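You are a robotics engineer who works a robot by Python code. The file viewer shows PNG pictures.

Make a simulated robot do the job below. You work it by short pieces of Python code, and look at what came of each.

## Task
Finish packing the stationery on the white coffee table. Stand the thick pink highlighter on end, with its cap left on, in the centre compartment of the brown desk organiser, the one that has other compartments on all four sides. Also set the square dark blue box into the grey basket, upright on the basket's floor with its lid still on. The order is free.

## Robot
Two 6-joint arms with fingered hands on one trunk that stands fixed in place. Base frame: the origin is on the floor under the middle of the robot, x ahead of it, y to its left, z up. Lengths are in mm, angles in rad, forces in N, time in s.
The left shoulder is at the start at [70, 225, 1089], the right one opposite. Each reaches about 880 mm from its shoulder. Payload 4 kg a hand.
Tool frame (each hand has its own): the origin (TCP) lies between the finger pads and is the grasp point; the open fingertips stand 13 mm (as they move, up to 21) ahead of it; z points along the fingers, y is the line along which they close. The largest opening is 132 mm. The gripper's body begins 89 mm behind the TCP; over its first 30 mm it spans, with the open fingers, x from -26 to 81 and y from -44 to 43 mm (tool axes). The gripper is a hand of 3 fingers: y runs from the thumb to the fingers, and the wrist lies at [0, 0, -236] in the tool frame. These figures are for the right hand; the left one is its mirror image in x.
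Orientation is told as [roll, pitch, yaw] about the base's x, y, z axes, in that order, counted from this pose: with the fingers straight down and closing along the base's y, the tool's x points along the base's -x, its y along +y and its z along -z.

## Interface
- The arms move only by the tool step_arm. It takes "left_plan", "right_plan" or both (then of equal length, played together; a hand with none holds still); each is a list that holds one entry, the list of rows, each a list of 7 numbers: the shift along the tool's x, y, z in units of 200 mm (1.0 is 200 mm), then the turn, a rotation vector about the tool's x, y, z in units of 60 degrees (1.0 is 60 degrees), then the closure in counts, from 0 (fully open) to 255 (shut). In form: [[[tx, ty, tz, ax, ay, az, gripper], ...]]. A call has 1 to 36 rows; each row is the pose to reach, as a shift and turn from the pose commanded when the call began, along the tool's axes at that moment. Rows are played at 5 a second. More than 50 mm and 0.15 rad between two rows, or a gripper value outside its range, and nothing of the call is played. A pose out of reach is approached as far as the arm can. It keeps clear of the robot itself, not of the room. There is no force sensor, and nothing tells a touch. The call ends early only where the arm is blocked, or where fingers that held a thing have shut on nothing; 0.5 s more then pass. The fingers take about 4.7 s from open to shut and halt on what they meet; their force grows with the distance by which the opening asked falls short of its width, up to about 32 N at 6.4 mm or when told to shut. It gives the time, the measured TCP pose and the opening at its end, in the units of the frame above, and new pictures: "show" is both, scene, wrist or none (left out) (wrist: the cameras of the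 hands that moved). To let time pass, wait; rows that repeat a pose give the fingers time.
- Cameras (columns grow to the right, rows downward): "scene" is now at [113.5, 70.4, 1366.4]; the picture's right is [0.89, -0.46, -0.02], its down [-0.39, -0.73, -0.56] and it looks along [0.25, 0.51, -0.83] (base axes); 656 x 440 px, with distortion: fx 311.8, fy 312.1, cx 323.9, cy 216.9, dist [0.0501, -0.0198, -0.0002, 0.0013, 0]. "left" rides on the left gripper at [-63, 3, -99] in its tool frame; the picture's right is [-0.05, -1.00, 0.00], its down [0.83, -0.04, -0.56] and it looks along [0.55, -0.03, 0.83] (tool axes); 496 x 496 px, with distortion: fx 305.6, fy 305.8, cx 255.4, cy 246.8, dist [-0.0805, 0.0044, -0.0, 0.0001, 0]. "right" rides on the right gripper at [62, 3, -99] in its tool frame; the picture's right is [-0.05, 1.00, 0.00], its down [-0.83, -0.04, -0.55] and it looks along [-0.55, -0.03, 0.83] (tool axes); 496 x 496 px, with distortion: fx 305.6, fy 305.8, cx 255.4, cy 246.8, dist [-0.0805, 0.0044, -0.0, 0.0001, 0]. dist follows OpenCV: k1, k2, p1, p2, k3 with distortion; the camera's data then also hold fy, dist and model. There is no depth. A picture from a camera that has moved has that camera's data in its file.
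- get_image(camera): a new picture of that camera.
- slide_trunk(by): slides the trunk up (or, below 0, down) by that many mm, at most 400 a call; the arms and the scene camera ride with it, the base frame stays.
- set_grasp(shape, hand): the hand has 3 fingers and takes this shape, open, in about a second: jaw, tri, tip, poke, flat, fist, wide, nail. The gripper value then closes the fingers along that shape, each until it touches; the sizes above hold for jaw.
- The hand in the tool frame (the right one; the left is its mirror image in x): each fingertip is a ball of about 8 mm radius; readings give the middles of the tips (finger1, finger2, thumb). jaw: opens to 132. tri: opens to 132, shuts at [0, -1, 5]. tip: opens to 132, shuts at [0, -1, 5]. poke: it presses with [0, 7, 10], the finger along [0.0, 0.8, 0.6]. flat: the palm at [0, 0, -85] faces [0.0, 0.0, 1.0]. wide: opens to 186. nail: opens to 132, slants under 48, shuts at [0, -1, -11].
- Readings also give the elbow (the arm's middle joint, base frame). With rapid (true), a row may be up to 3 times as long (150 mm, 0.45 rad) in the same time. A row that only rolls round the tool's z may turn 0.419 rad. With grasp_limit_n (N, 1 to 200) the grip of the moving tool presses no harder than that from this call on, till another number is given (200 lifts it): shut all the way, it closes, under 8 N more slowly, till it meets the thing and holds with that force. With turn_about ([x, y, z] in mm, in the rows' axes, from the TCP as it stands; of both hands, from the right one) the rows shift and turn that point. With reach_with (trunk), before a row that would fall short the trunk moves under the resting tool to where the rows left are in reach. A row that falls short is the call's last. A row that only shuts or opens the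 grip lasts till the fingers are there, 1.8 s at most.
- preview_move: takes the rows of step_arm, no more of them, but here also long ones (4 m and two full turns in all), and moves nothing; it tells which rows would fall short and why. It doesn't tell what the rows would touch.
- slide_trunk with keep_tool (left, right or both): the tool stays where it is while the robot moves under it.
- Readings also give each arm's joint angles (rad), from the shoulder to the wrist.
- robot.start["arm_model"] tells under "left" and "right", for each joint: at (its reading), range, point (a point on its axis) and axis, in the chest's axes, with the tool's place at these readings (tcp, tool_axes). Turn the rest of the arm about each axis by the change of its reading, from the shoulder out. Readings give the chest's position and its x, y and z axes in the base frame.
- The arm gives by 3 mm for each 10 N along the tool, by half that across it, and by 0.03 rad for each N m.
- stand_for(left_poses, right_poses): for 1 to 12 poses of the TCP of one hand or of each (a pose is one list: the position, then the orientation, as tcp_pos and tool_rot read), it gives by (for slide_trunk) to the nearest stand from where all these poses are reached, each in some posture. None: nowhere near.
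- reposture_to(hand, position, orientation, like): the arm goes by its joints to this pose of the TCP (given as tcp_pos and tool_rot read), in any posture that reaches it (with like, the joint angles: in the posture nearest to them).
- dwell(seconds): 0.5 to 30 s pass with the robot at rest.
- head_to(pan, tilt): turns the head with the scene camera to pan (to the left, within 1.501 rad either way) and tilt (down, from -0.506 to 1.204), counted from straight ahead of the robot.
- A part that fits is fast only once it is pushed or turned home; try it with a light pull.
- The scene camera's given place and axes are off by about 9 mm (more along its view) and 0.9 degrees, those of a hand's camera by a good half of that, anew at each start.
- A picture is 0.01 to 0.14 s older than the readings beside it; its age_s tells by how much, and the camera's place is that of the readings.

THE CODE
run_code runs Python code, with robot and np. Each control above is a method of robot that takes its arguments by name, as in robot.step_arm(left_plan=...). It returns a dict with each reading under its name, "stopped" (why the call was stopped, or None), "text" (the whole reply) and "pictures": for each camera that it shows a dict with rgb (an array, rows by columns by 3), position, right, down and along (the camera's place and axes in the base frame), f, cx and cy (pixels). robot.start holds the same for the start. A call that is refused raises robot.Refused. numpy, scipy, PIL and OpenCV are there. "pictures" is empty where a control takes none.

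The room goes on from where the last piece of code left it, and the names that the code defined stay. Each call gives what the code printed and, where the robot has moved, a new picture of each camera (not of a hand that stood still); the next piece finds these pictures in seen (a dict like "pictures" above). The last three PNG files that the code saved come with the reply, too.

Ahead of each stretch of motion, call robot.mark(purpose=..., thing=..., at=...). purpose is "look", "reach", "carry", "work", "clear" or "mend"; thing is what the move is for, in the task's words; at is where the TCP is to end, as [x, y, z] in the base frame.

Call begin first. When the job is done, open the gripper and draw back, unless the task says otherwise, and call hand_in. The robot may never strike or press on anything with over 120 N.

Request:
begin()

```text
The code runs in /workdir/runs/start0.
time: 0.0
left_tcp_pos: [397.6, 405.5, 676.2]
left_tool_rot: [0.003, -0.016, -0.002]
left_gripper_width: 131.8
left_shape: jaw
left_fingertips: [[-11.9, 73.7, 5.1], [11.8, 73.7, 4.4], [-0.6, -74.4, 4.1]]
left_joint angles: [2.304, 1.007, 0.0, 2.012, 1.538, 0.576, -0.845]
left_elbow: [218.5, 496.9, 1184.0]
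right_tcp_pos: [659.0, -223.9, 680.3]
right_tool_rot: [0.001, 0.001, -0.001]
right_gripper_width: 132.0
right_shape: jaw
right_fingertips: [[11.7, 74.3, 5.3], [-11.6, 73.9, 5.7], [0.8, -75.3, 4.2]]
right_joint angles: [1.78, 0.0, 0.0, 0.972, 0.0, -0.792, -1.571]
right_elbow: [393.7, -222.7, 1128.0]
trunk travel left (down, up): [-622.0, 218.0]
chest position: [20.7, 0.2, 1089.2]
chest axes: [[0.9998, 0.0, -0.0192], [0.0, 1.0, 0.0], [0.0192, 0.0, 0.9998]]
head pan, tilt: [1.089, 0.962]
at 0 s; pictures: scene, right, left
```

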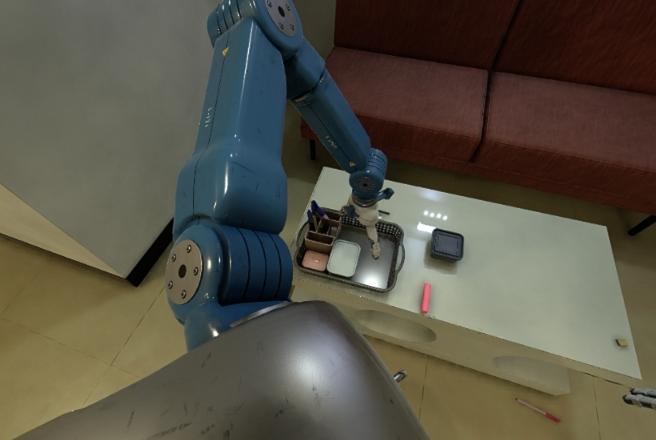

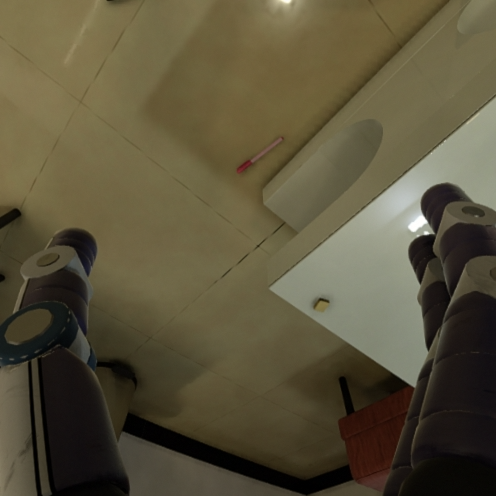

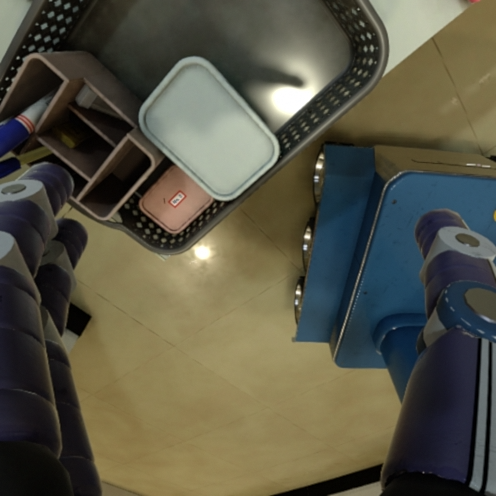

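```python
import cv2, PIL.Image as I
s=robot.start
print(s.keys())
for k,p in s['pictures'].items():
    print(k,{a:(b if a!='rgb' else b.shape) for a,b in p.items()})
print(s['arm_model'])
def crop(p,box,sc,name):
    im=I.fromarray(p['rgb'] if isinstance(p,dict) else p).crop(box); im=im.resize((im.width*sc,im.height*sc),I.BICUBIC); im.save(name)
crop(s['pictures']['scene'],(280,160,500,330),5,'a.png')
crop(s['pictures']['left'],(0,0,400,280),3,'b.png')
```

```text
dict_keys(['stopped', 'text', 'time', 'left_tcp_pos', 'left_tool_rot', 'left_gripper_width', 'left_shape', 'left_fingertips', 'left_joint angles', 'left_elbow', 'right_tcp_pos', 'right_tool_rot', 'right_gripper_width', 'right_shape', 'right_fingertips', 'right_joint angles', 'right_elbow', 'trunk travel left (down, up)', 'chest position', 'chest axes', 'head pan, tilt', 'pictures', 'arm_model'])
scene {'position': array([ 113.5,   70.4, 1366.4]), 'right': array([ 0.8862, -0.463 , -0.017 ]), 'down': array([-0.3908, -0.7273, -0.5642]), 'along': array([ 0.2489,  0.5066, -0.8255]), 'f': 311.8, 'cx': 323.9, 'cy': 216.9, 'fy': 312.1, 'dist': array([ 0.0501, -0.0198, -0.0002,  0.0013,  0.    ]), 'model': 'radial', 'age_s': 0.091, 'rgb': (440, 656, 3)}
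right {'position': array([ 598.4, -223. ,  778.8]), 'right': array([5.170e-02, 9.987e-01, 4.000e-04]), 'down': array([ 0.832 , -0.0432,  0.5531]), 'along': array([ 0.5524, -0.0283, -0.8331]), 'f': 305.6, 'cx': 255.4, 'cy': 246.8, 'fy': 305.8, 'dist': array([-0.0805,  0.0044, -0.    ,  0.0001,  0.    ]), 'model': 'radial', 'age_s': 0.088, 'rgb': (496, 496, 3)}
left {'position': array([458.5, 408.2, 775.8]), 'right': array([ 0.0501, -0.9987, -0.0011]), 'down': array([-0.8394, -0.0427,  0.5418]), 'along': array([-0.5412, -0.0262, -0.8405]), 'f': 305.6, 'cx': 255.4, 'cy': 246.8, 'fy': 305.8, 'dist': array([-0.0805,  0.0044, -0.    ,  0.0001,  0.    ]), 'model': 'radial', 'age_s': 0.082, 'rgb': (496, 496, 3)}
{'left': {'at': [2.30349, 1.00775, 0.0, 2.01202, 1.53764, 0.57613, -0.84439], 'range': [[-1.15192, 2.96706], [-0.40143, 2.56563], [0.0, 0.0], [0.03491, 2.51327], [-2.86234, 2.86234], [-2.00713, 2.00713], [-3.00197, 3.00197]], 'point': [[49.1, 155.0, 1.4], [49.1, 225.0, 1.4], [86.8, 306.8, 36.6], [195.4, 497.7, 97.1], [260.5, 484.0, 14.7], [357.9, 406.1, -161.5], [360.8, 406.1, -216.4]], 'axis': [[0.0, -1.0, 0.0], [-0.683, 0.0, 0.7304], [0.0, 0.0, 0.0], [-0.6177, 0.5338, -0.5775], [-0.4511, 0.3611, 0.8162], [0.6644, 0.7465, 0.0369], [-0.0537, -0.0016, 0.9986]], 'slides': [False, False, False, False, False, False, False], 'tcp': [370.6, 406.4, -397.5], 'tool_axes': [[-0.9986, 0.0017, -0.0537], [0.0016, 1.0, 0.0017], [0.0537, 0.0016, -0.9986]]}, 'right': {'at': [1.78041, 0.0, 0.0, 0.97145, 0.00052, -0.79203, -1.57149], 'range': [[-1.15192, 2.96706], [-0.40143, 2.56563], [0.0, 0.0], [0.03491, 2.51327], [-2.86234, 2.86234], [-2.00713, 2.00713], [-3.00197, 3.00197]], 'point': [[49.1, -155.0, 1.4], [49.1, -225.0, 1.4], [143.4, -225.0, 23.3], [370.1, -225.0, 45.3], [465.2, -225.0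, -1.3], [624.2, -225.0, -147.2], [626.2, -225.0, -202.2]], 'axis': [[0.0, -1.0, 0.0], [0.2268, 0.0, -0.9739], [0.0, 0.0, 0.0], [0.0001, 1.0, 0.0], [0.7367, 0.0, -0.6762], [-0.0004, -1.0, -0.0004], [0.0362, 0.0004, -0.9993]], 'slides': [False, False, False, False, False, False, False], 'tcp': [632.8, -225.0, -383.4], 'tool_axes': [[-0.9993, -0.0003, -0.0362], [-0.0003, 1.0, 0.0004], [0.0362, 0.0004, -0.9993]]}}
at 0 s; pictures: a.png, b.png
```

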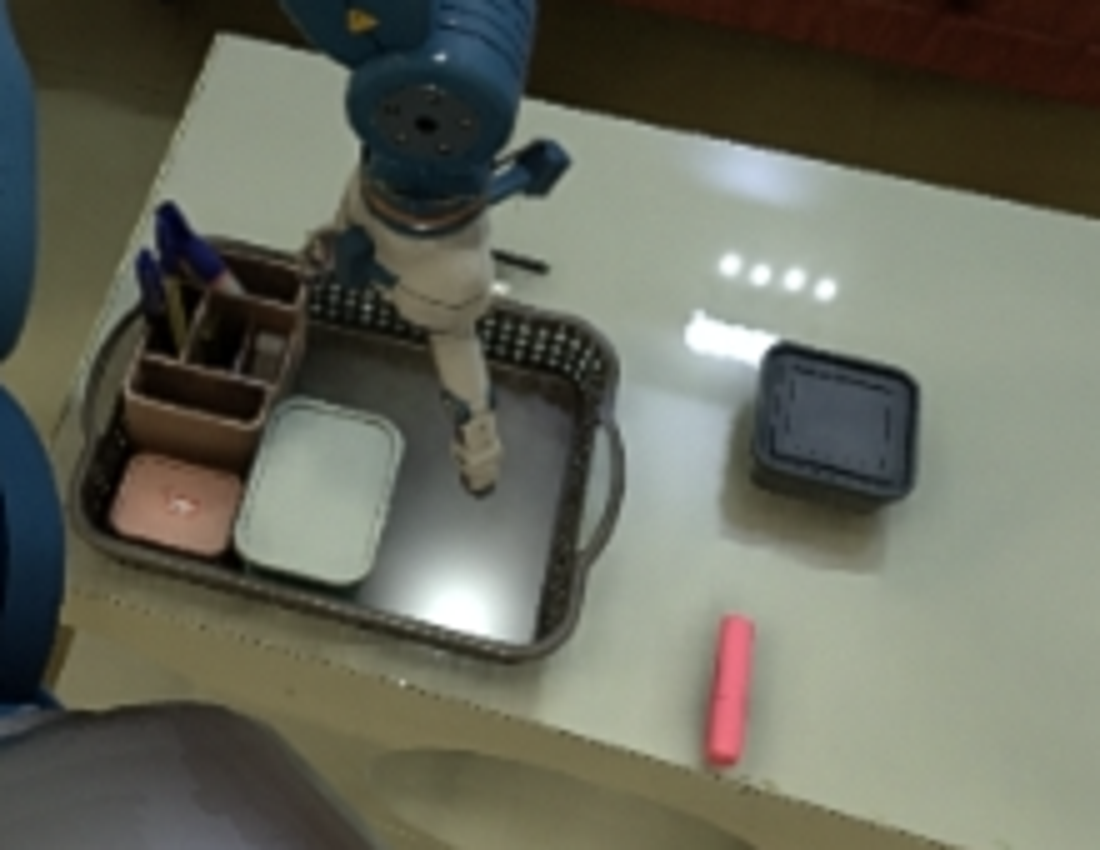

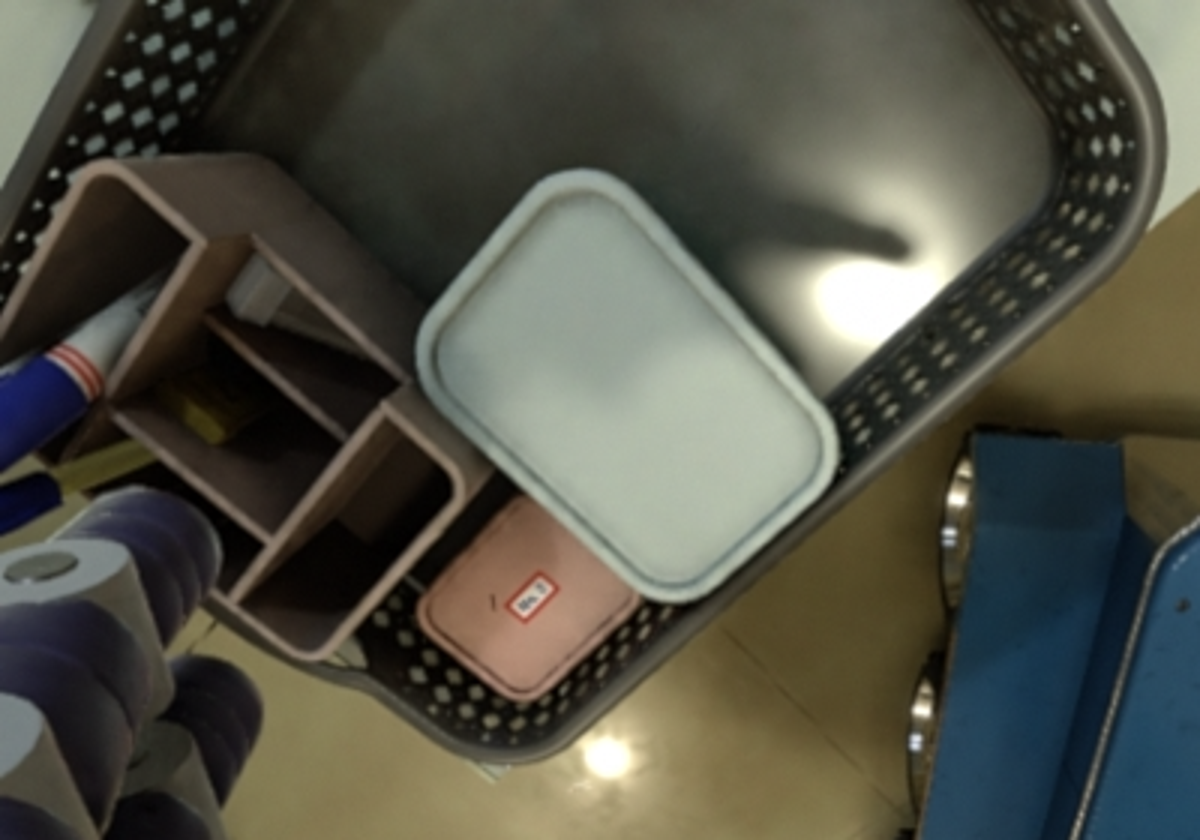

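```python
def grab(cam,n=6):
    ps=[robot.get_image(camera=cam)['pictures'][cam] for _ in range(n)]
    p=dict(ps[-1]); p['rgb']=np.clip(np.mean([q['rgb'].astype(float) for q in ps],0)+.5,0,255).astype(np.uint8); return p
def Kof(p): return np.array([[p['f'],0,p['cx']],[0,p['fy'],p['cy']],[0,0,1.]])
def Rof(p): return np.array([p['right'],p['down'],p['along']]).T
def ray(p,uv):
    x=cv2.undistortPointsIter(np.array([[uv]],float),Kof(p),np.array(p['dist'],float),None,None,(3,100,1e-9))[0,0]
    d=Rof(p)@np.array([x[0],x[1],1]); return np.array(p['position'],float),d/np.linalg.norm(d)
def onz(p,uv,z):
    o,d=ray(p,uv); return o+d*(z-o[2])/d[2]
def proj(p,X):
    X=np.atleast_2d(np.array(X,float)); c=(X-p['position'])@Rof(p)
    return cv2.projectPoints(c,np.zeros(3),np.zeros(3),Kof(p),np.array(p['dist'],float))[0][:,0]
def tri(*obs):
    A=np.zeros((3,3));b=np.zeros(3);rs=[ray(p,uv) for p,uv in obs]
    for o,d in rs:
        M=np.eye(3)-np.outer(d,d);A+=M;b+=M@o
    X=np.linalg.solve(A,b)
    return X.round(1),[round(float(np.linalg.norm(np.cross(X-o,d))),1) for o,d in rs]
from PIL import ImageDraw
def zoom(p,box,sc,name,gamma=1.0,pts=None,step=10,lines=None):
    a=p['rgb'].astype(float)/255; a=(a**gamma*255).astype(np.uint8)
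    im=I.fromarray(a).crop(box); im=im.resize((im.width*sc,im.height*sc),I.BICUBIC); d=ImageDraw.Draw(im)
    for x in range((box[0]//step+1)*step,box[2],step):
        X=(x-box[0]+.5)*sc; d.line([X,0,X,8],fill='yellow'); d.text((X-8,9),str(x),fill='yellow')
    for y in range((box[1]//step+1)*step,box[3],step):
        Y=(y-box[1]+.5)*sc; d.line([0,Y,8,Y],fill='yellow'); d.text((10,Y-5),str(y),fill='yellow')
    f=lambda u:((u[0]-box[0]+.5)*sc,(u[1]-box[1]+.5)*sc)
    if pts is not None:
        for u in pts:
            X,Y=f(u); d.ellipse([X-3,Y-3,X+3,Y+3],outline='lime')
    if lines is not None:
        for L in lines: d.line([f(u) for u in L],fill='cyan')
    im.save(name)
np.set_printoptions(suppress=True,precision=3,linewidth=150)
S0=grab('scene');L0=grab('left');R0=grab('right')
print(robot.get_image(camera='scene')['text'])
zoom(S0,(290,190,380,290),11,'a.png',0.7)
zoom(L0,(0,30,230,260),5,'b.png',0.6)
zoom(S0,(400,215,480,325),10,'c.png',0.7)
```

```text
taken
at 0 s; pictures: a.png, b.png, c.png
```

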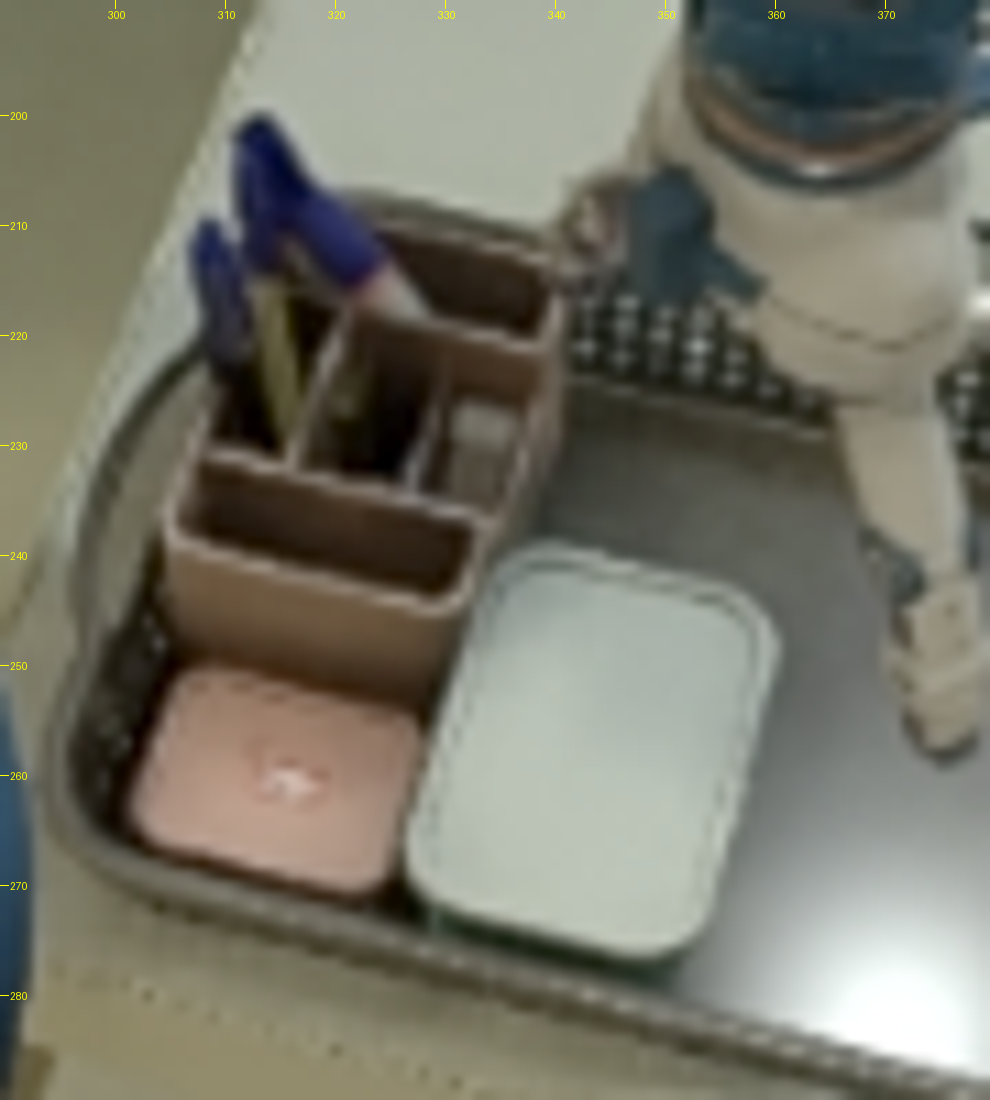

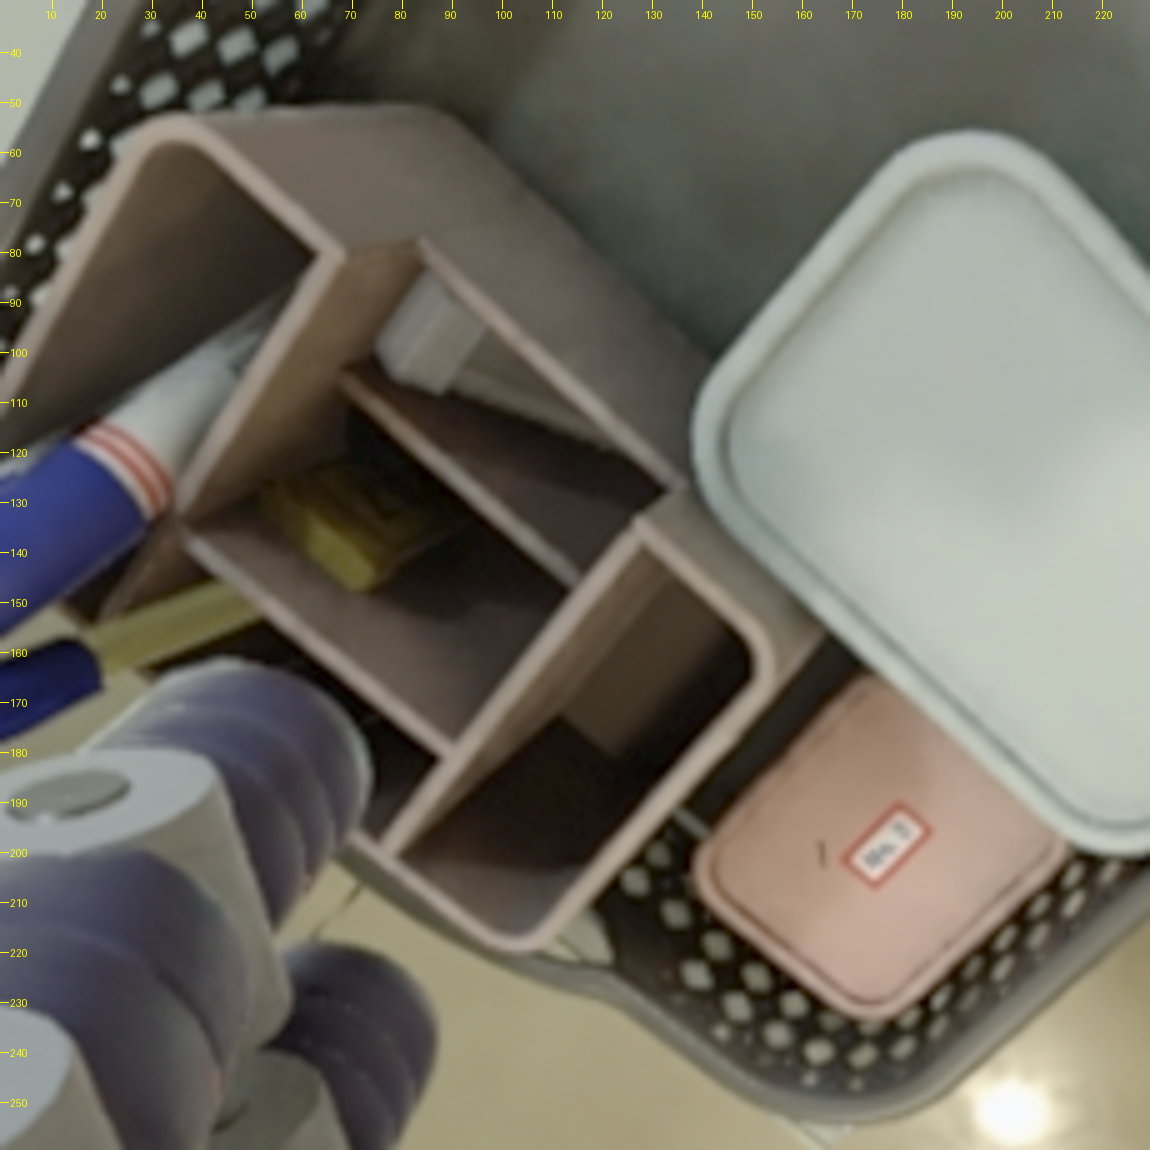

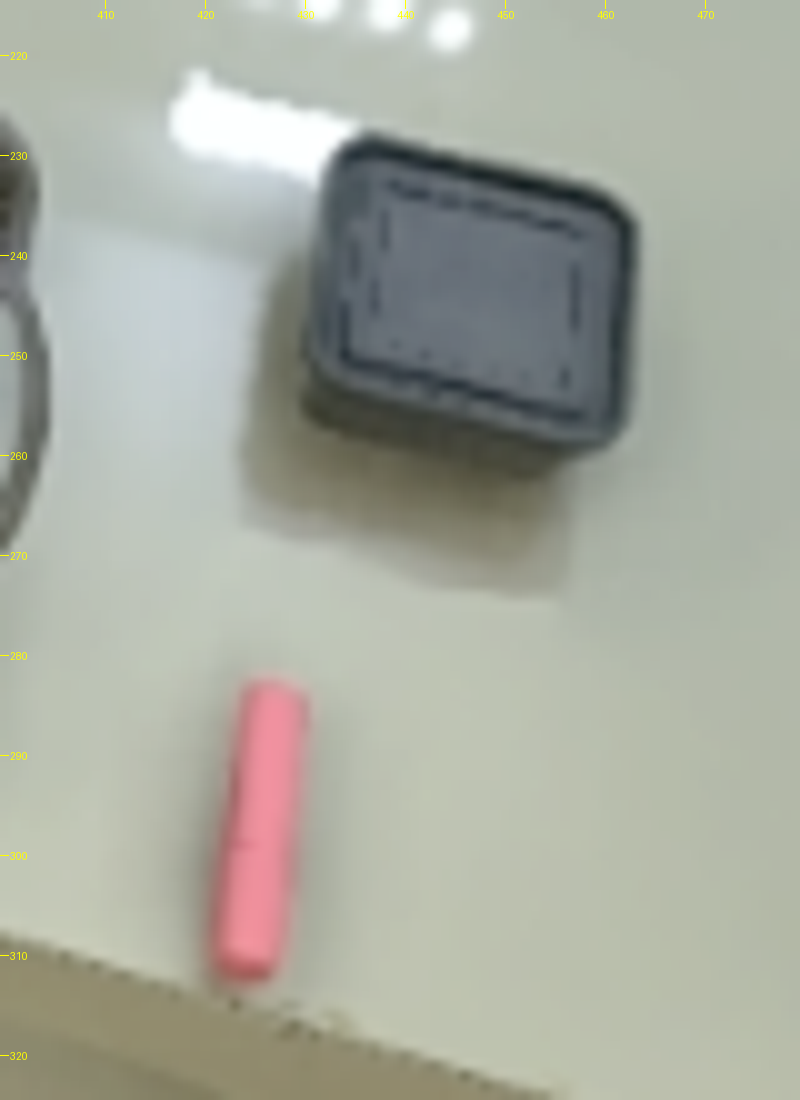

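```python
for n,a,b in [('label',(315.7,260.8),(176.8,198.5)),('nearR',(334,237.3),(127.5,134)),('nearM',(316,232.2),(91,180.5)),('nearL',(308,230.5),(77,200.5)),('farR',(339,221),(66.5,80.5)),('farM',(321.5,217.8),(35.5,132))]:
    print(n,tri((S0,a),(L0,b)))
zoom(S0,(560,300,656,420),8,'a.png',0.7)
zoom(R0,(230,120,380,330),5,'b.png',0.7)
zoom(L0,(300,0,496,150),5,'c.png',0.7)
```

```text
label (array([293.6, 504.6, 415.9]), [3.4, 3.4])
nearR (array([381.5, 540.8, 449.1]), [1.5, 1.5])
nearM (array([333.6, 583.3, 461.2]), [0.4, 0.4])
nearL (array([311.6, 600.7, 466.6]), [1.8, 1.8])
farR (array([432.5, 599. , 438.8]), [0.5, 0.5])
farM (array([382.2, 638.5, 447.6]), [3.2, 3.2])
at 0 s; pictures: a.png, b.png, c.png
```

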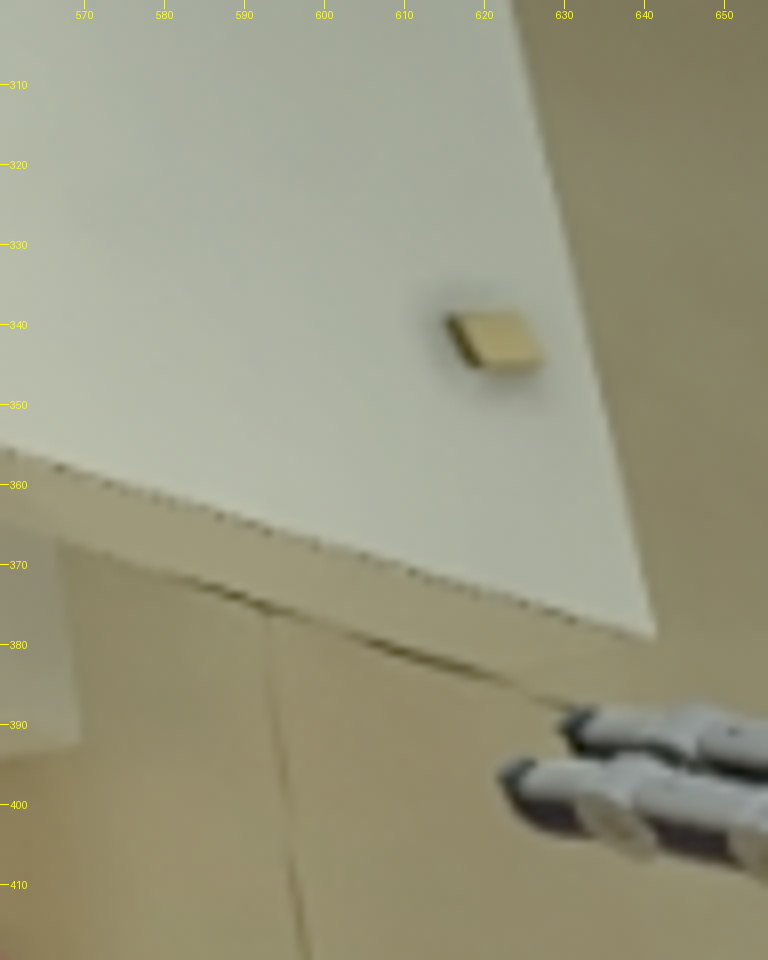

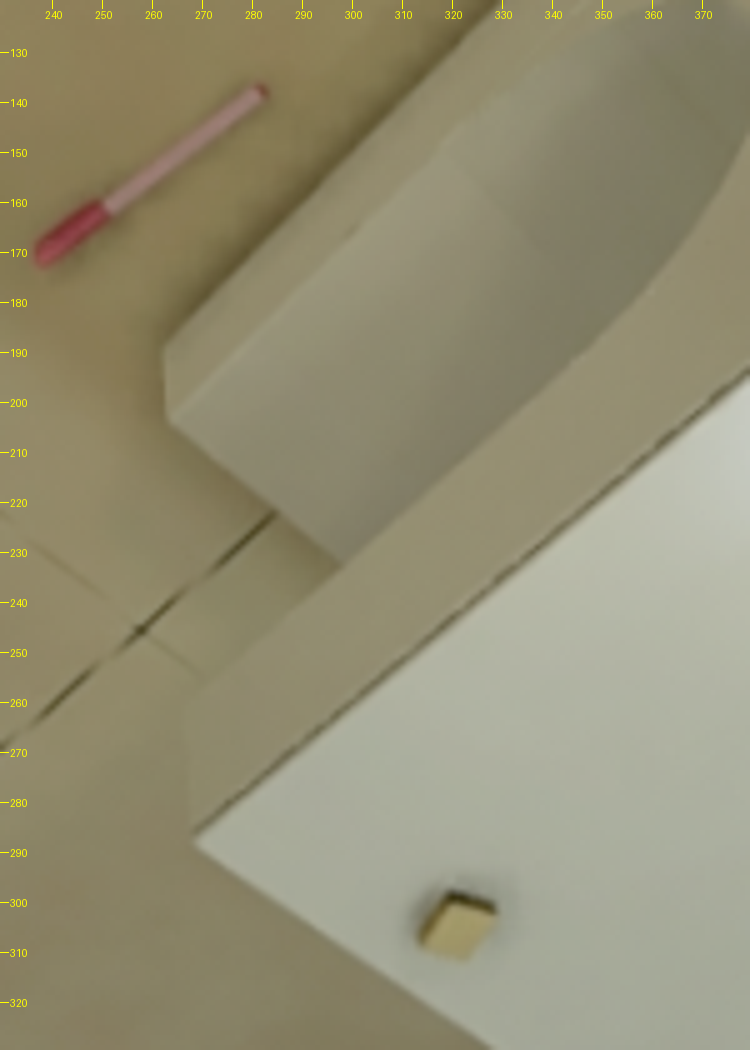

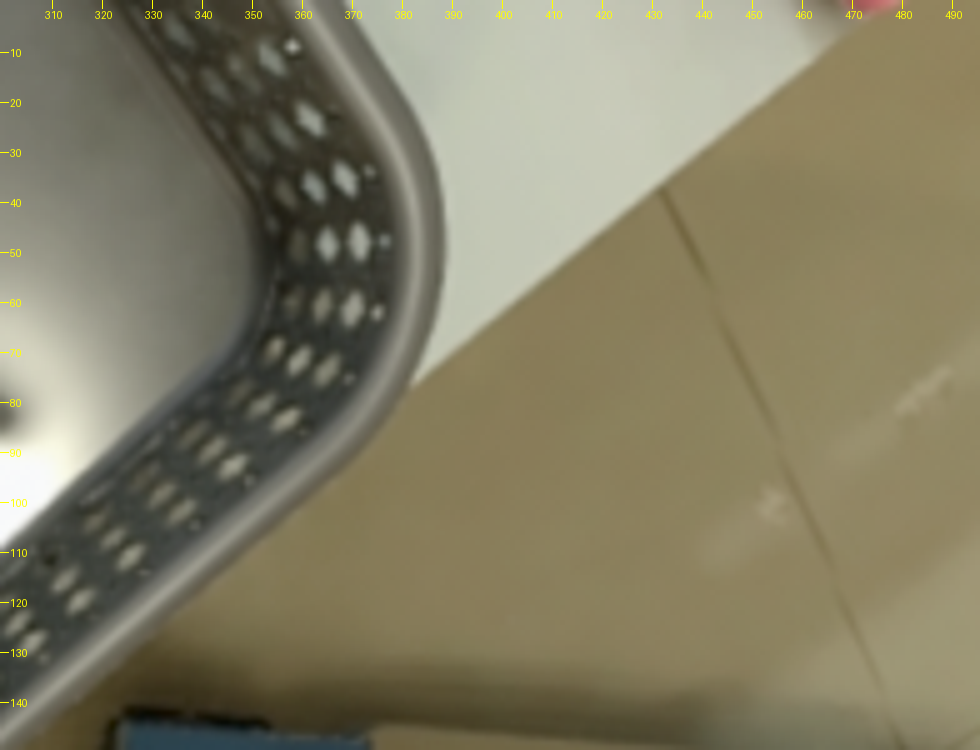

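```python
print('corner',tri((S0,(641.5,379)),(R0,(268,287.5))))
print('block',tri((S0,(622.3,341.8)),(R0,(321.3,305.7))))
print('pen floor',tri((S0,(559,420)),(R0,(237,171))),tri((S0,(517,400)),(R0,(282,137.5))))
print('hl end',tri((S0,(424,312)),(L0,(473,0))))
for z in (380,400,420):
    print(z,'hl',onz(S0,(427,283),z+15),onz(S0,(424,311),z+15),'w',np.linalg.norm(onz(S0,(421.7,297),z+10)-onz(S0,(429.2,298),z+10)))
    print('  box',[onz(S0,u,z+50).round() for u in [(432.5,226.5),(464,233.5),(462,261),(429.5,254)]])
    print('  table',[onz(S0,u,z).round() for u in [(641.5,379),(606,226),(323,167),(400,308)]])
    print('  basket',[onz(S0,u,z+50).round() for u in [(293,269),(394,294.5),(405,224),(316,205)]])
```

```text
corner (array([ 963.4, -217.5,  347. ]), [10.2, 10.2])
block (array([ 982.1, -123.3,  379.4]), [11.0, 11.0])
pen floor (array([ 914.6, -291.9, -112. ]), [3.6, 3.6]) (array([ 808. , -162.1,  -69.7]), [1.2, 1.2])
hl end (array([517.4, 200.9, 414.8]), [11.4, 11.4])
380 hl [581.305 276.974 395.   ] [515.669 208.64  395.   ] w 23.135444139483113
  box [array([713., 428., 430.]), array([789., 355., 430.]), array([712., 278., 430.]), array([636., 347., 430.])]
  table [array([ 923., -205.,  380.]), array([1284.,  162.,  380.]), array([528., 908., 380.]), array([461., 253., 380.])]
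  basket [array([211., 510., 430.]), array([452., 286., 430.]), array([635., 482., 430.]), array([395., 707., 430.])]
400 hl [571.673 272.721 415.   ] [507.388 205.794 415.   ] w 22.66155138775262
  box [array([700., 421., 450.]), array([774., 349., 450.]), array([699., 274., 450.]), array([625., 341., 450.])]
  table [array([ 907., -199.,  400.]), array([1260.,  160.,  400.]), array([519., 891., 400.]), array([454., 249., 400.])]
  basket [array([209., 501., 450.]), array([445., 282., 450.]), array([624., 473., 450.]), array([389., 693., 450.])]
420 hl [562.041 268.468 435.   ] [499.108 202.948 435.   ] w 22.187658636022128
  box [array([688., 413., 470.]), array([760., 343., 470.]), array([686., 269., 470.]), array([613., 335., 470.])]
  table [array([ 890., -194.,  420.]), array([1236.,  158.,  420.]), array([511., 874., 420.]), array([447., 245., 420.])]
  basket [array([207., 492., 470.]), array([438., 277., 470.]), array([613., 464., 470.]), array([383., 680., 470.])]
at 0 s; pictures: none, as the robot has not moved
```

```python
from scipy.spatial.transform import Rotation as Ro, Slerp
from scipy.optimize import least_squares
R00=np.diag([-1.,1,-1])
def rpy2R(r): return Ro.from_euler('xyz',r).as_matrix()@R00
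def R2rpy(R): return Ro.from_matrix(R@R00.T).as_euler('xyz')
AM=s['arm_model']['left']
def fk(q,chest,cax=np.eye(3)):
    R=np.eye(3);t=np.zeros(3);pts=[]
    for i in range(7):
        a=np.array(AM['axis'][i]);p=np.array(AM['point'][i]);pts.append(R@p+t)
        if i==2: continue
        Ri=Ro.from_rotvec(a/np.linalg.norm(a)*(q[i]-AM['at'][i])).as_matrix()
        t=R@(p-Ri@p)+t;R=R@Ri
    C=np.array(cax).T
    return C@(R@np.array(AM['tcp'])+t)+chest, C@R@np.array(AM['tool_axes']).T, [C@p+chest for p in pts]
print(fk(s['left_joint angles'],np.array(s['chest position']),s['chest axes']),rpy2R(s['left_tool_rot']))
lo=np.array([r[0] for r in AM['range']]);hi=np.array([r[1] for r in AM['range']]);idx=[0,1,3,4,5,6]
def ik(P,R,cz,q0):
    ch=np.array([20.7,0.2,cz]);q0=np.array(q0,float)
    def f(x):
        q=np.zeros(7);q[idx]=x;p,r,_=fk(q,ch,s['chest axes']);return np.r_[p-P,200*Ro.from_matrix(r@R.T).as_rotvec()]
    r=least_squares(f,np.clip(q0[idx],lo[idx]+1e-4,hi[idx]-1e-4),bounds=(lo[idx],hi[idx]));q=np.zeros(7);q[idx]=r.x
    return q,np.linalg.norm(r.fun),fk(q,ch,s['chest axes'])[2]
def RY(yaw,pitch=0): # deg; pitch>0: fingers point outward along azimuth yaw
    return rpy2R([0,-np.radians(pitch),np.radians(yaw)])
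poses={'start':([397.6,405.5,676],RY(0)),'box':([705,350,405],RY(-45,0)),'box15':([705,350,405],RY(-45,15)),'boxB':([705,350,405],RY(45,10)),'boxup':([705,350,520],RY(-45,15)),'place':([510,450,410],RY(-45,15)),
'hl':([565,260,395],RY(45,0)),'ins45':([370,590,490],RY(45,90)),'ins90':([370,590,490],RY(90,90)),'ins110':([370,590,490],RY(110,90)),'ins135':([370,590,490],RY(135,90)),'ins110u':([370,590,590],RY(110,90))}
for cz in (890,790,720):
    print(cz)
    for n,(P,R) in poses.items():
        best=None
        for q0 in ([2,1,0,2,1.5,.6,-.8],[1.3,.5,0,1.5,0,-1,0],[1.3,.5,0,1.5,2.5,1,0],[1.3,.5,0,1.5,0,1,0],[1.3,.5,0,1.5,-1.5,-1,2]):
            q,e,pts=ik(np.array(P,float),R,cz,q0)
            if best is None or e<best[1]-1e-2: best=(q,e,pts)
        print('  ',n,best[0].round(2),round(best[1],1),'elbow',best[2][3].round(),'wrist',best[2][5].round())
for n,(P,R) in poses.items():
    print(n,robot.stand_for(left_poses=[list(map(float,P))+list(map(float,R2rpy(R)))])['text'])
```

```text
(array([383.9  , 406.581, 684.915]), array([[-0.999,  0.002,  0.035],
       [ 0.003,  1.   ,  0.002],
       [-0.035,  0.002, -0.999]]), [array([  69.817,  155.2  , 1089.657]), array([  69.817,  225.2  , 1089.657]), array([ 108.213,  306.961, 1124.187]), array([ 218.03 ,  497.771, 1182.741]), array([ 281.571,  484.079, 1099.134]), array([375.618, 406.219, 921.108]), array([377.491, 406.234, 866.164])]) [[-1.     0.002  0.016]
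 [ 0.002  1.     0.003]
 [-0.016  0.003 -1.   ]]
890
   start [ 2.97  1.16  0.    2.08 -1.29 -1.23  2.06] 2.4 elbow [ 122.  520. 1013.] wrist [401. 404. 912.]
   box [ 1.27  0.18  0.    0.19  0.06 -0.97  0.58] 34.7 elbow [364. 283. 769.] wrist [654. 340. 649.]
   box15 [ 1.25  0.25  0.    0.19  0.37 -0.9   0.35] 17.0 elbow [356. 305. 762.] wrist [638. 385. 636.]
   boxB [ 1.26  0.15  0.    0.19 -0.08 -0.89  2.26] 14.8 elbow [364. 272. 764.] wrist [654. 318. 640.]
   boxup [ 1.62  0.28  0.    0.56  0.26 -0.95  0.36] 0.0 elbow [381. 314. 877.] wrist [662. 393. 748.]
   place [ 1.78  0.68  0.    1.33  0.33 -0.4  -0.18] 0.0 elbow [322. 427. 915.] wrist [467. 493. 638.]
   hl [ 1.69  0.08  0.    1.21 -0.02 -0.48  2.3 ] 0.0 elbow [393. 249. 899.] wrist [565. 260. 631.]
   ins45 [ 2.49  2.45  0.    1.71 -1.33  1.    0.66] 0.0 elbow [-57. 431. 675.] wrist [203. 423. 490.]
   ins90 [1.4  0.34 0.   1.46 1.23 1.53 1.64] 0.0 elbow [364. 332. 808.] wrist [370. 354. 490.]
   ins110 [1.35 0.3  0.   1.14 1.64 1.52 1.35] 0.0 elbow [364. 321. 793.] wrist [451. 368. 490.]
   ins135 [0.96 0.31 0.   0.19 2.07 1.82 0.79] 2.4 elbow [304. 324. 690.] wrist [535. 421. 492.]
   ins110u [1.7  0.4  0.   1.52 1.52 1.61 1.4 ] 0.0 elbow [369. 350. 898.] wrist [451. 368. 590.]
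790
   start [ 2.97  0.78  0.    1.9  -0.84 -1.26  1.82] 25.5 elbow [ 139.  451. 1012.] wrist [435. 399. 906.]
   box [ 1.43  0.19  0.    0.19  0.03 -1.19  0.59] 14.1 elbow [379. 286. 716.] wrist [684. 346. 643.]
   box15 [ 1.57  0.28  0.    0.5   0.28 -0.96  0.36] 0.0 elbow [380. 313. 759.] wrist [662. 393. 633.]
   boxB [ 1.6   0.16  0.    0.55 -0.13 -0.91  2.27] 0.0 elbow [389. 276. 769.] wrist [676. 321. 638.]
   boxup [ 1.89  0.3   0.    0.76  0.16 -1.    0.42] 0.0 elbow [372. 320. 859.] wrist [662. 393. 748.]
   place [ 2.16  0.83  0.    1.53  2.79  0.47 -2.78] 0.0 elbow [268. 462. 886.] wrist [467. 493. 638.]
   hl [ 1.97  0.09  0.    1.44 -0.07 -0.54  2.33] 0.0 elbow [377. 253. 889.] wrist [565. 260. 631.]
   ins45 [ 2.13  1.8   0.    2.05 -0.84  1.5   0.78] 0.0 elbow [ 25. 540. 727.] wrist [203. 423. 490.]
   ins90 [1.74 0.48 0.   1.8  1.1  1.68 1.61] 0.0 elbow [357. 374. 808.] wrist [370. 354. 490.]
   ins110 [1.7  0.4  0.   1.52 1.52 1.61 1.4 ] 0.0 elbow [369. 350. 798.] wrist [451. 368. 490.]
   ins135 [1.53 0.39 0.   1.01 1.92 1.75 1.07] 0.0 elbow [367. 348. 749.] wrist [537. 423. 490.]
   ins110u [2.03 0.51 0.   1.76 1.41 1.76 1.33] 0.0 elbow [336. 383. 887.] wrist [451. 368. 590.]
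720
   start [ 2.97  0.62  0.    1.72 -0.64 -1.42  1.66] 38.3 elbow [145. 413. 973.] wrist [456. 404. 904.]
   box [ 1.54  0.19  0.    0.19  0.01 -1.33  0.59] 6.1 elbow [385. 287. 681.] wrist [696. 348. 642.]
   box15 [ 1.79  0.29  0.    0.7   0.21 -0.96  0.39] 0.0 elbow [378. 318. 758.] wrist [662. 393. 633.]
   boxB [ 1.8   0.17  0.    0.73 -0.17 -0.93  2.29] 0.0 elbow [386. 278. 764.] wrist [676. 321. 638.]
   boxup [ 2.01  0.3   0.    0.77  0.11 -1.1   0.46] 0.0 elbow [361. 320. 826.] wrist [662. 393. 748.]
   place [ 2.4   0.91  0.    1.61  2.5   0.63 -2.54] 0.0 elbow [225. 480. 846.] wrist [467. 493. 638.]
   hl [ 2.15  0.09  0.    1.52 -0.09 -0.63  2.35] 0.0 elbow [355. 256. 871.] wrist [565. 260. 631.]
   ins45 [ 2.1   1.57  0.    2.14  2.47 -1.78 -2.33] 33.5 elbow [ 85. 548. 695.] wrist [228. 401. 450.]
   ins90 [1.99 0.62 0.   1.99 0.99 1.81 1.5 ] 0.0 elbow [322. 412. 800.] wrist [370. 354. 490.]
   ins110 [1.93 0.48 0.   1.7  1.44 1.71 1.36] 0.0 elbow [349. 373. 792.] wrist [451. 368. 490.]
   ins135 [1.77 0.45 0.   1.23 1.83 1.81 1.1 ] 0.0 elbow [361. 365. 749.] wrist [537. 423. 490.]
   ins110u [2.25 0.59 0.   1.87 1.33 1.87 1.22] 0.0 elbow [296. 405. 867.] wrist [451. 368. 590.]
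start by: 0.0
box by: None
box15 by: None
boxB by: None
boxup by: None
place by: -300.0
hl by: -400.0
solution.py:74: UserWarning: Gimbal lock detected. Setting third angle to zero since it is not possible to uniquely determine all angles.
ins45 by: -200.0
ins90 by: -200.0
ins110 by: -300.0
ins135 by: -500.0
ins110u by: -200.0
at 0 s; pictures: scene
```

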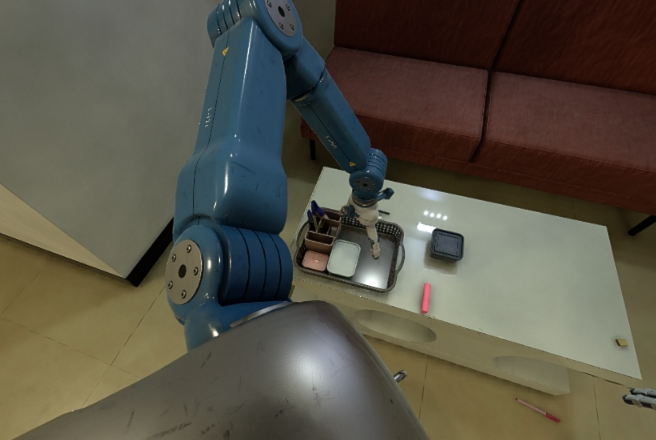

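```python
def tips(r,h='left'):
    R=rpy2R(r[h+'_tool_rot']);return np.array(r[h+'_tcp_pos'])+np.array(r[h+'_fingertips'])@R.T
print(proj(S0,tips(s)),proj(S0,tips(s,'right')))
print(proj(L0,tips(s)),proj(R0,tips(s,'right')))
zoom(S0,(320,140,420,280),7,'a.png',0.7,pts=list(proj(S0,tips(s)))+list(proj(S0,[[393.8,405,912],[375.6,406.2,921.1]])))
zoom(S0,(560,330,656,420),8,'b.png',0.7,pts=proj(S0,tips(s,'right')))
zoom(L0,(0,100,496,400),2,'c.png',0.7,pts=proj(L0,tips(s)),step=20)
```

```text
[[354.967 209.215]
 [347.445 212.493]
 [381.652 253.587]] [[643.892 402.882]
 [651.975 396.417]
 [729.172 487.647]]
[[ 63.076 197.935]
 [ 78.159 250.327]
 [435.541 241.141]] [[455.395 194.553]
 [437.678 245.312]
 [ 75.933 237.296]]
at 0 s; pictures: a.png, b.png, c.png
```

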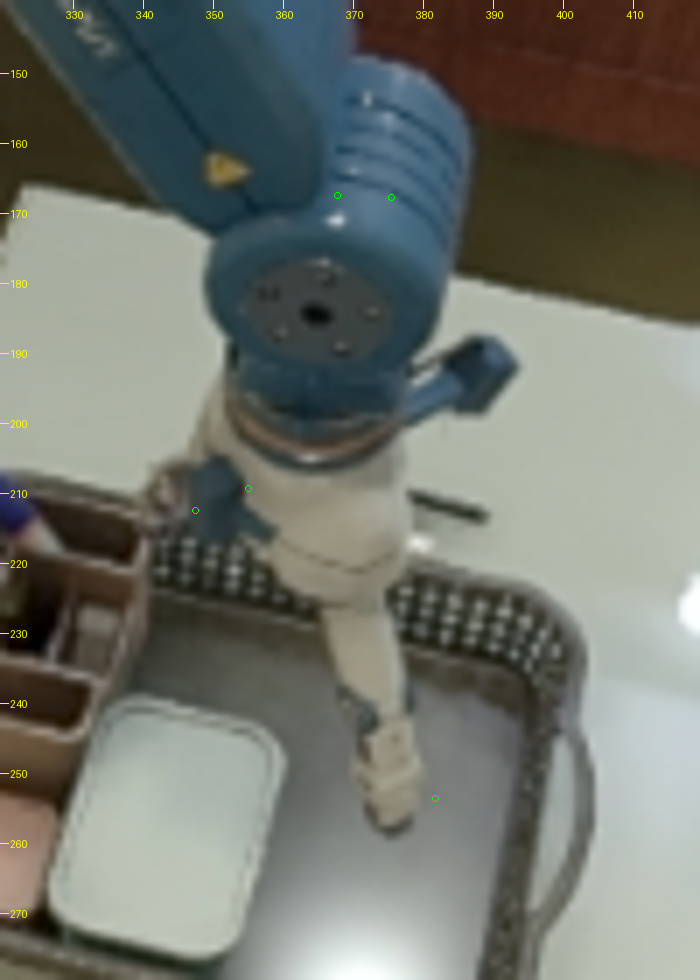

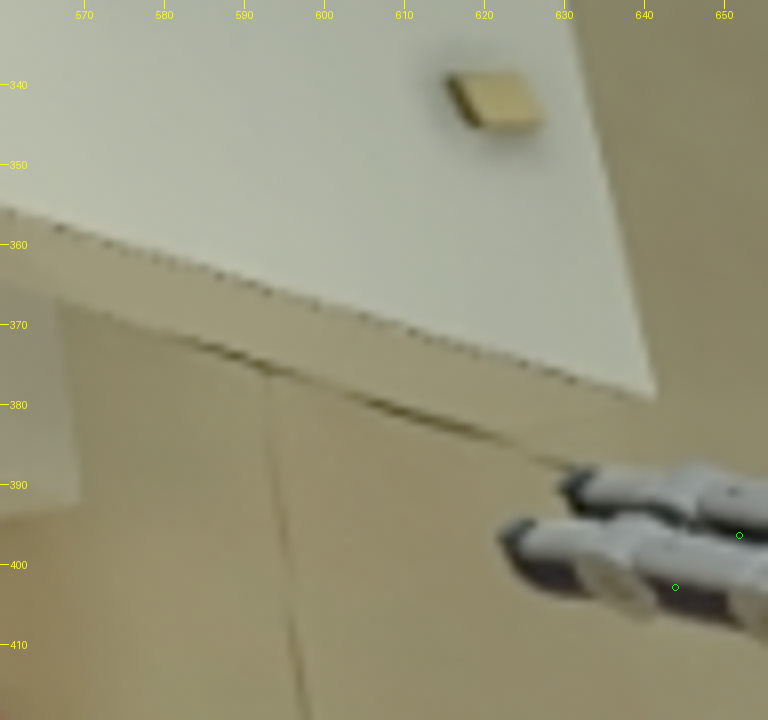

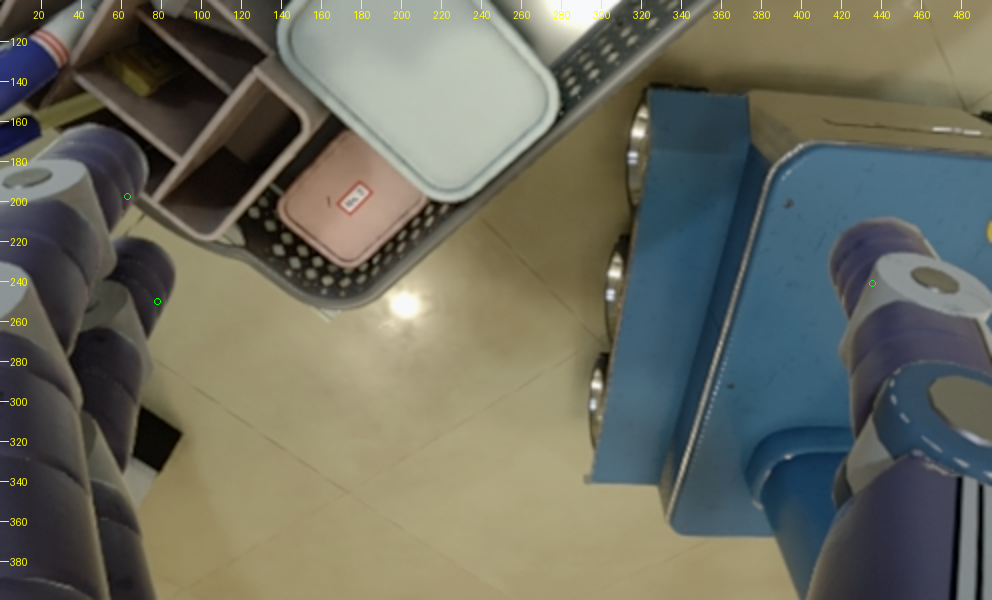

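```python
U=np.array([.7071,-.7071,0]);V=np.array([.7071,.7071,0])
def uv(X): X=np.array(X,float);return np.array([X@U,X@V,X[2]]).round(1)
def XYZ(u,v,z): return u*U+v*V+np.array([0,0,z])
def rect(p,z,ur,vr,sc,name,gamma=.7,pts=None):
    us=np.arange(ur[0],ur[1],1/sc);vs=np.arange(vr[1],vr[0],-1/sc)
    uu,vv=np.meshgrid(us,vs);X=uu[...,None]*U+vv[...,None]*V+np.array([0,0,z])
    c=(X-p['position'])@Rof(p);x=c[...,0]/c[...,2];y=c[...,1]/c[...,2];r2=x*x+y*y;k=p['dist']
    g=1+k[0]*r2+k[1]*r2*r2
    mx=p['f']*(x*g+2*k[2]*x*y+k[3]*(r2+2*x*x))+p['cx'];my=p['fy']*(y*g+k[2]*(r2+2*y*y)+2*k[3]*x*y)+p['cy']
    mx[(c[...,2]<=0)|(r2>2.5)]=-10
    a=cv2.remap(p['rgb'],mx.astype(np.float32),my.astype(np.float32),cv2.INTER_CUBIC)
    im=I.fromarray(((a/255.)**gamma*255).astype(np.uint8));d=ImageDraw.Draw(im)
    for u in range((ur[0]//20+1)*20,ur[1],20):
        d.text(((u-ur[0])*sc-8,2),str(u),fill='yellow')
        for v in range((vr[0]//20+1)*20,vr[1],20):
            X_,Y_=(u-ur[0])*sc,(vr[1]-v)*sc;d.line([X_-2,Y_,X_+2,Y_],fill='yellow');d.line([X_,Y_-2,X_,Y_+2],fill='yellow')
    for v in range((vr[0]//20+1)*20,vr[1],20): d.text((2,(vr[1]-v)*sc-5),str(v),fill='yellow')
    if pts is not None:
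        for L in pts: d.line([((a-ur[0])*sc,(vr[1]-b)*sc) for a,b in L],fill='cyan')
    im.save(name)
rect(L0,380,(-260,300),(460,860),2,'a.png')
rect(S0,380,(-280,360),(460,900),2,'b.png')
rect(L0,425,(-260,300),(460,860),2,'c.png')
```

```text
at 0 s; pictures: a.png, b.png, c.png
```

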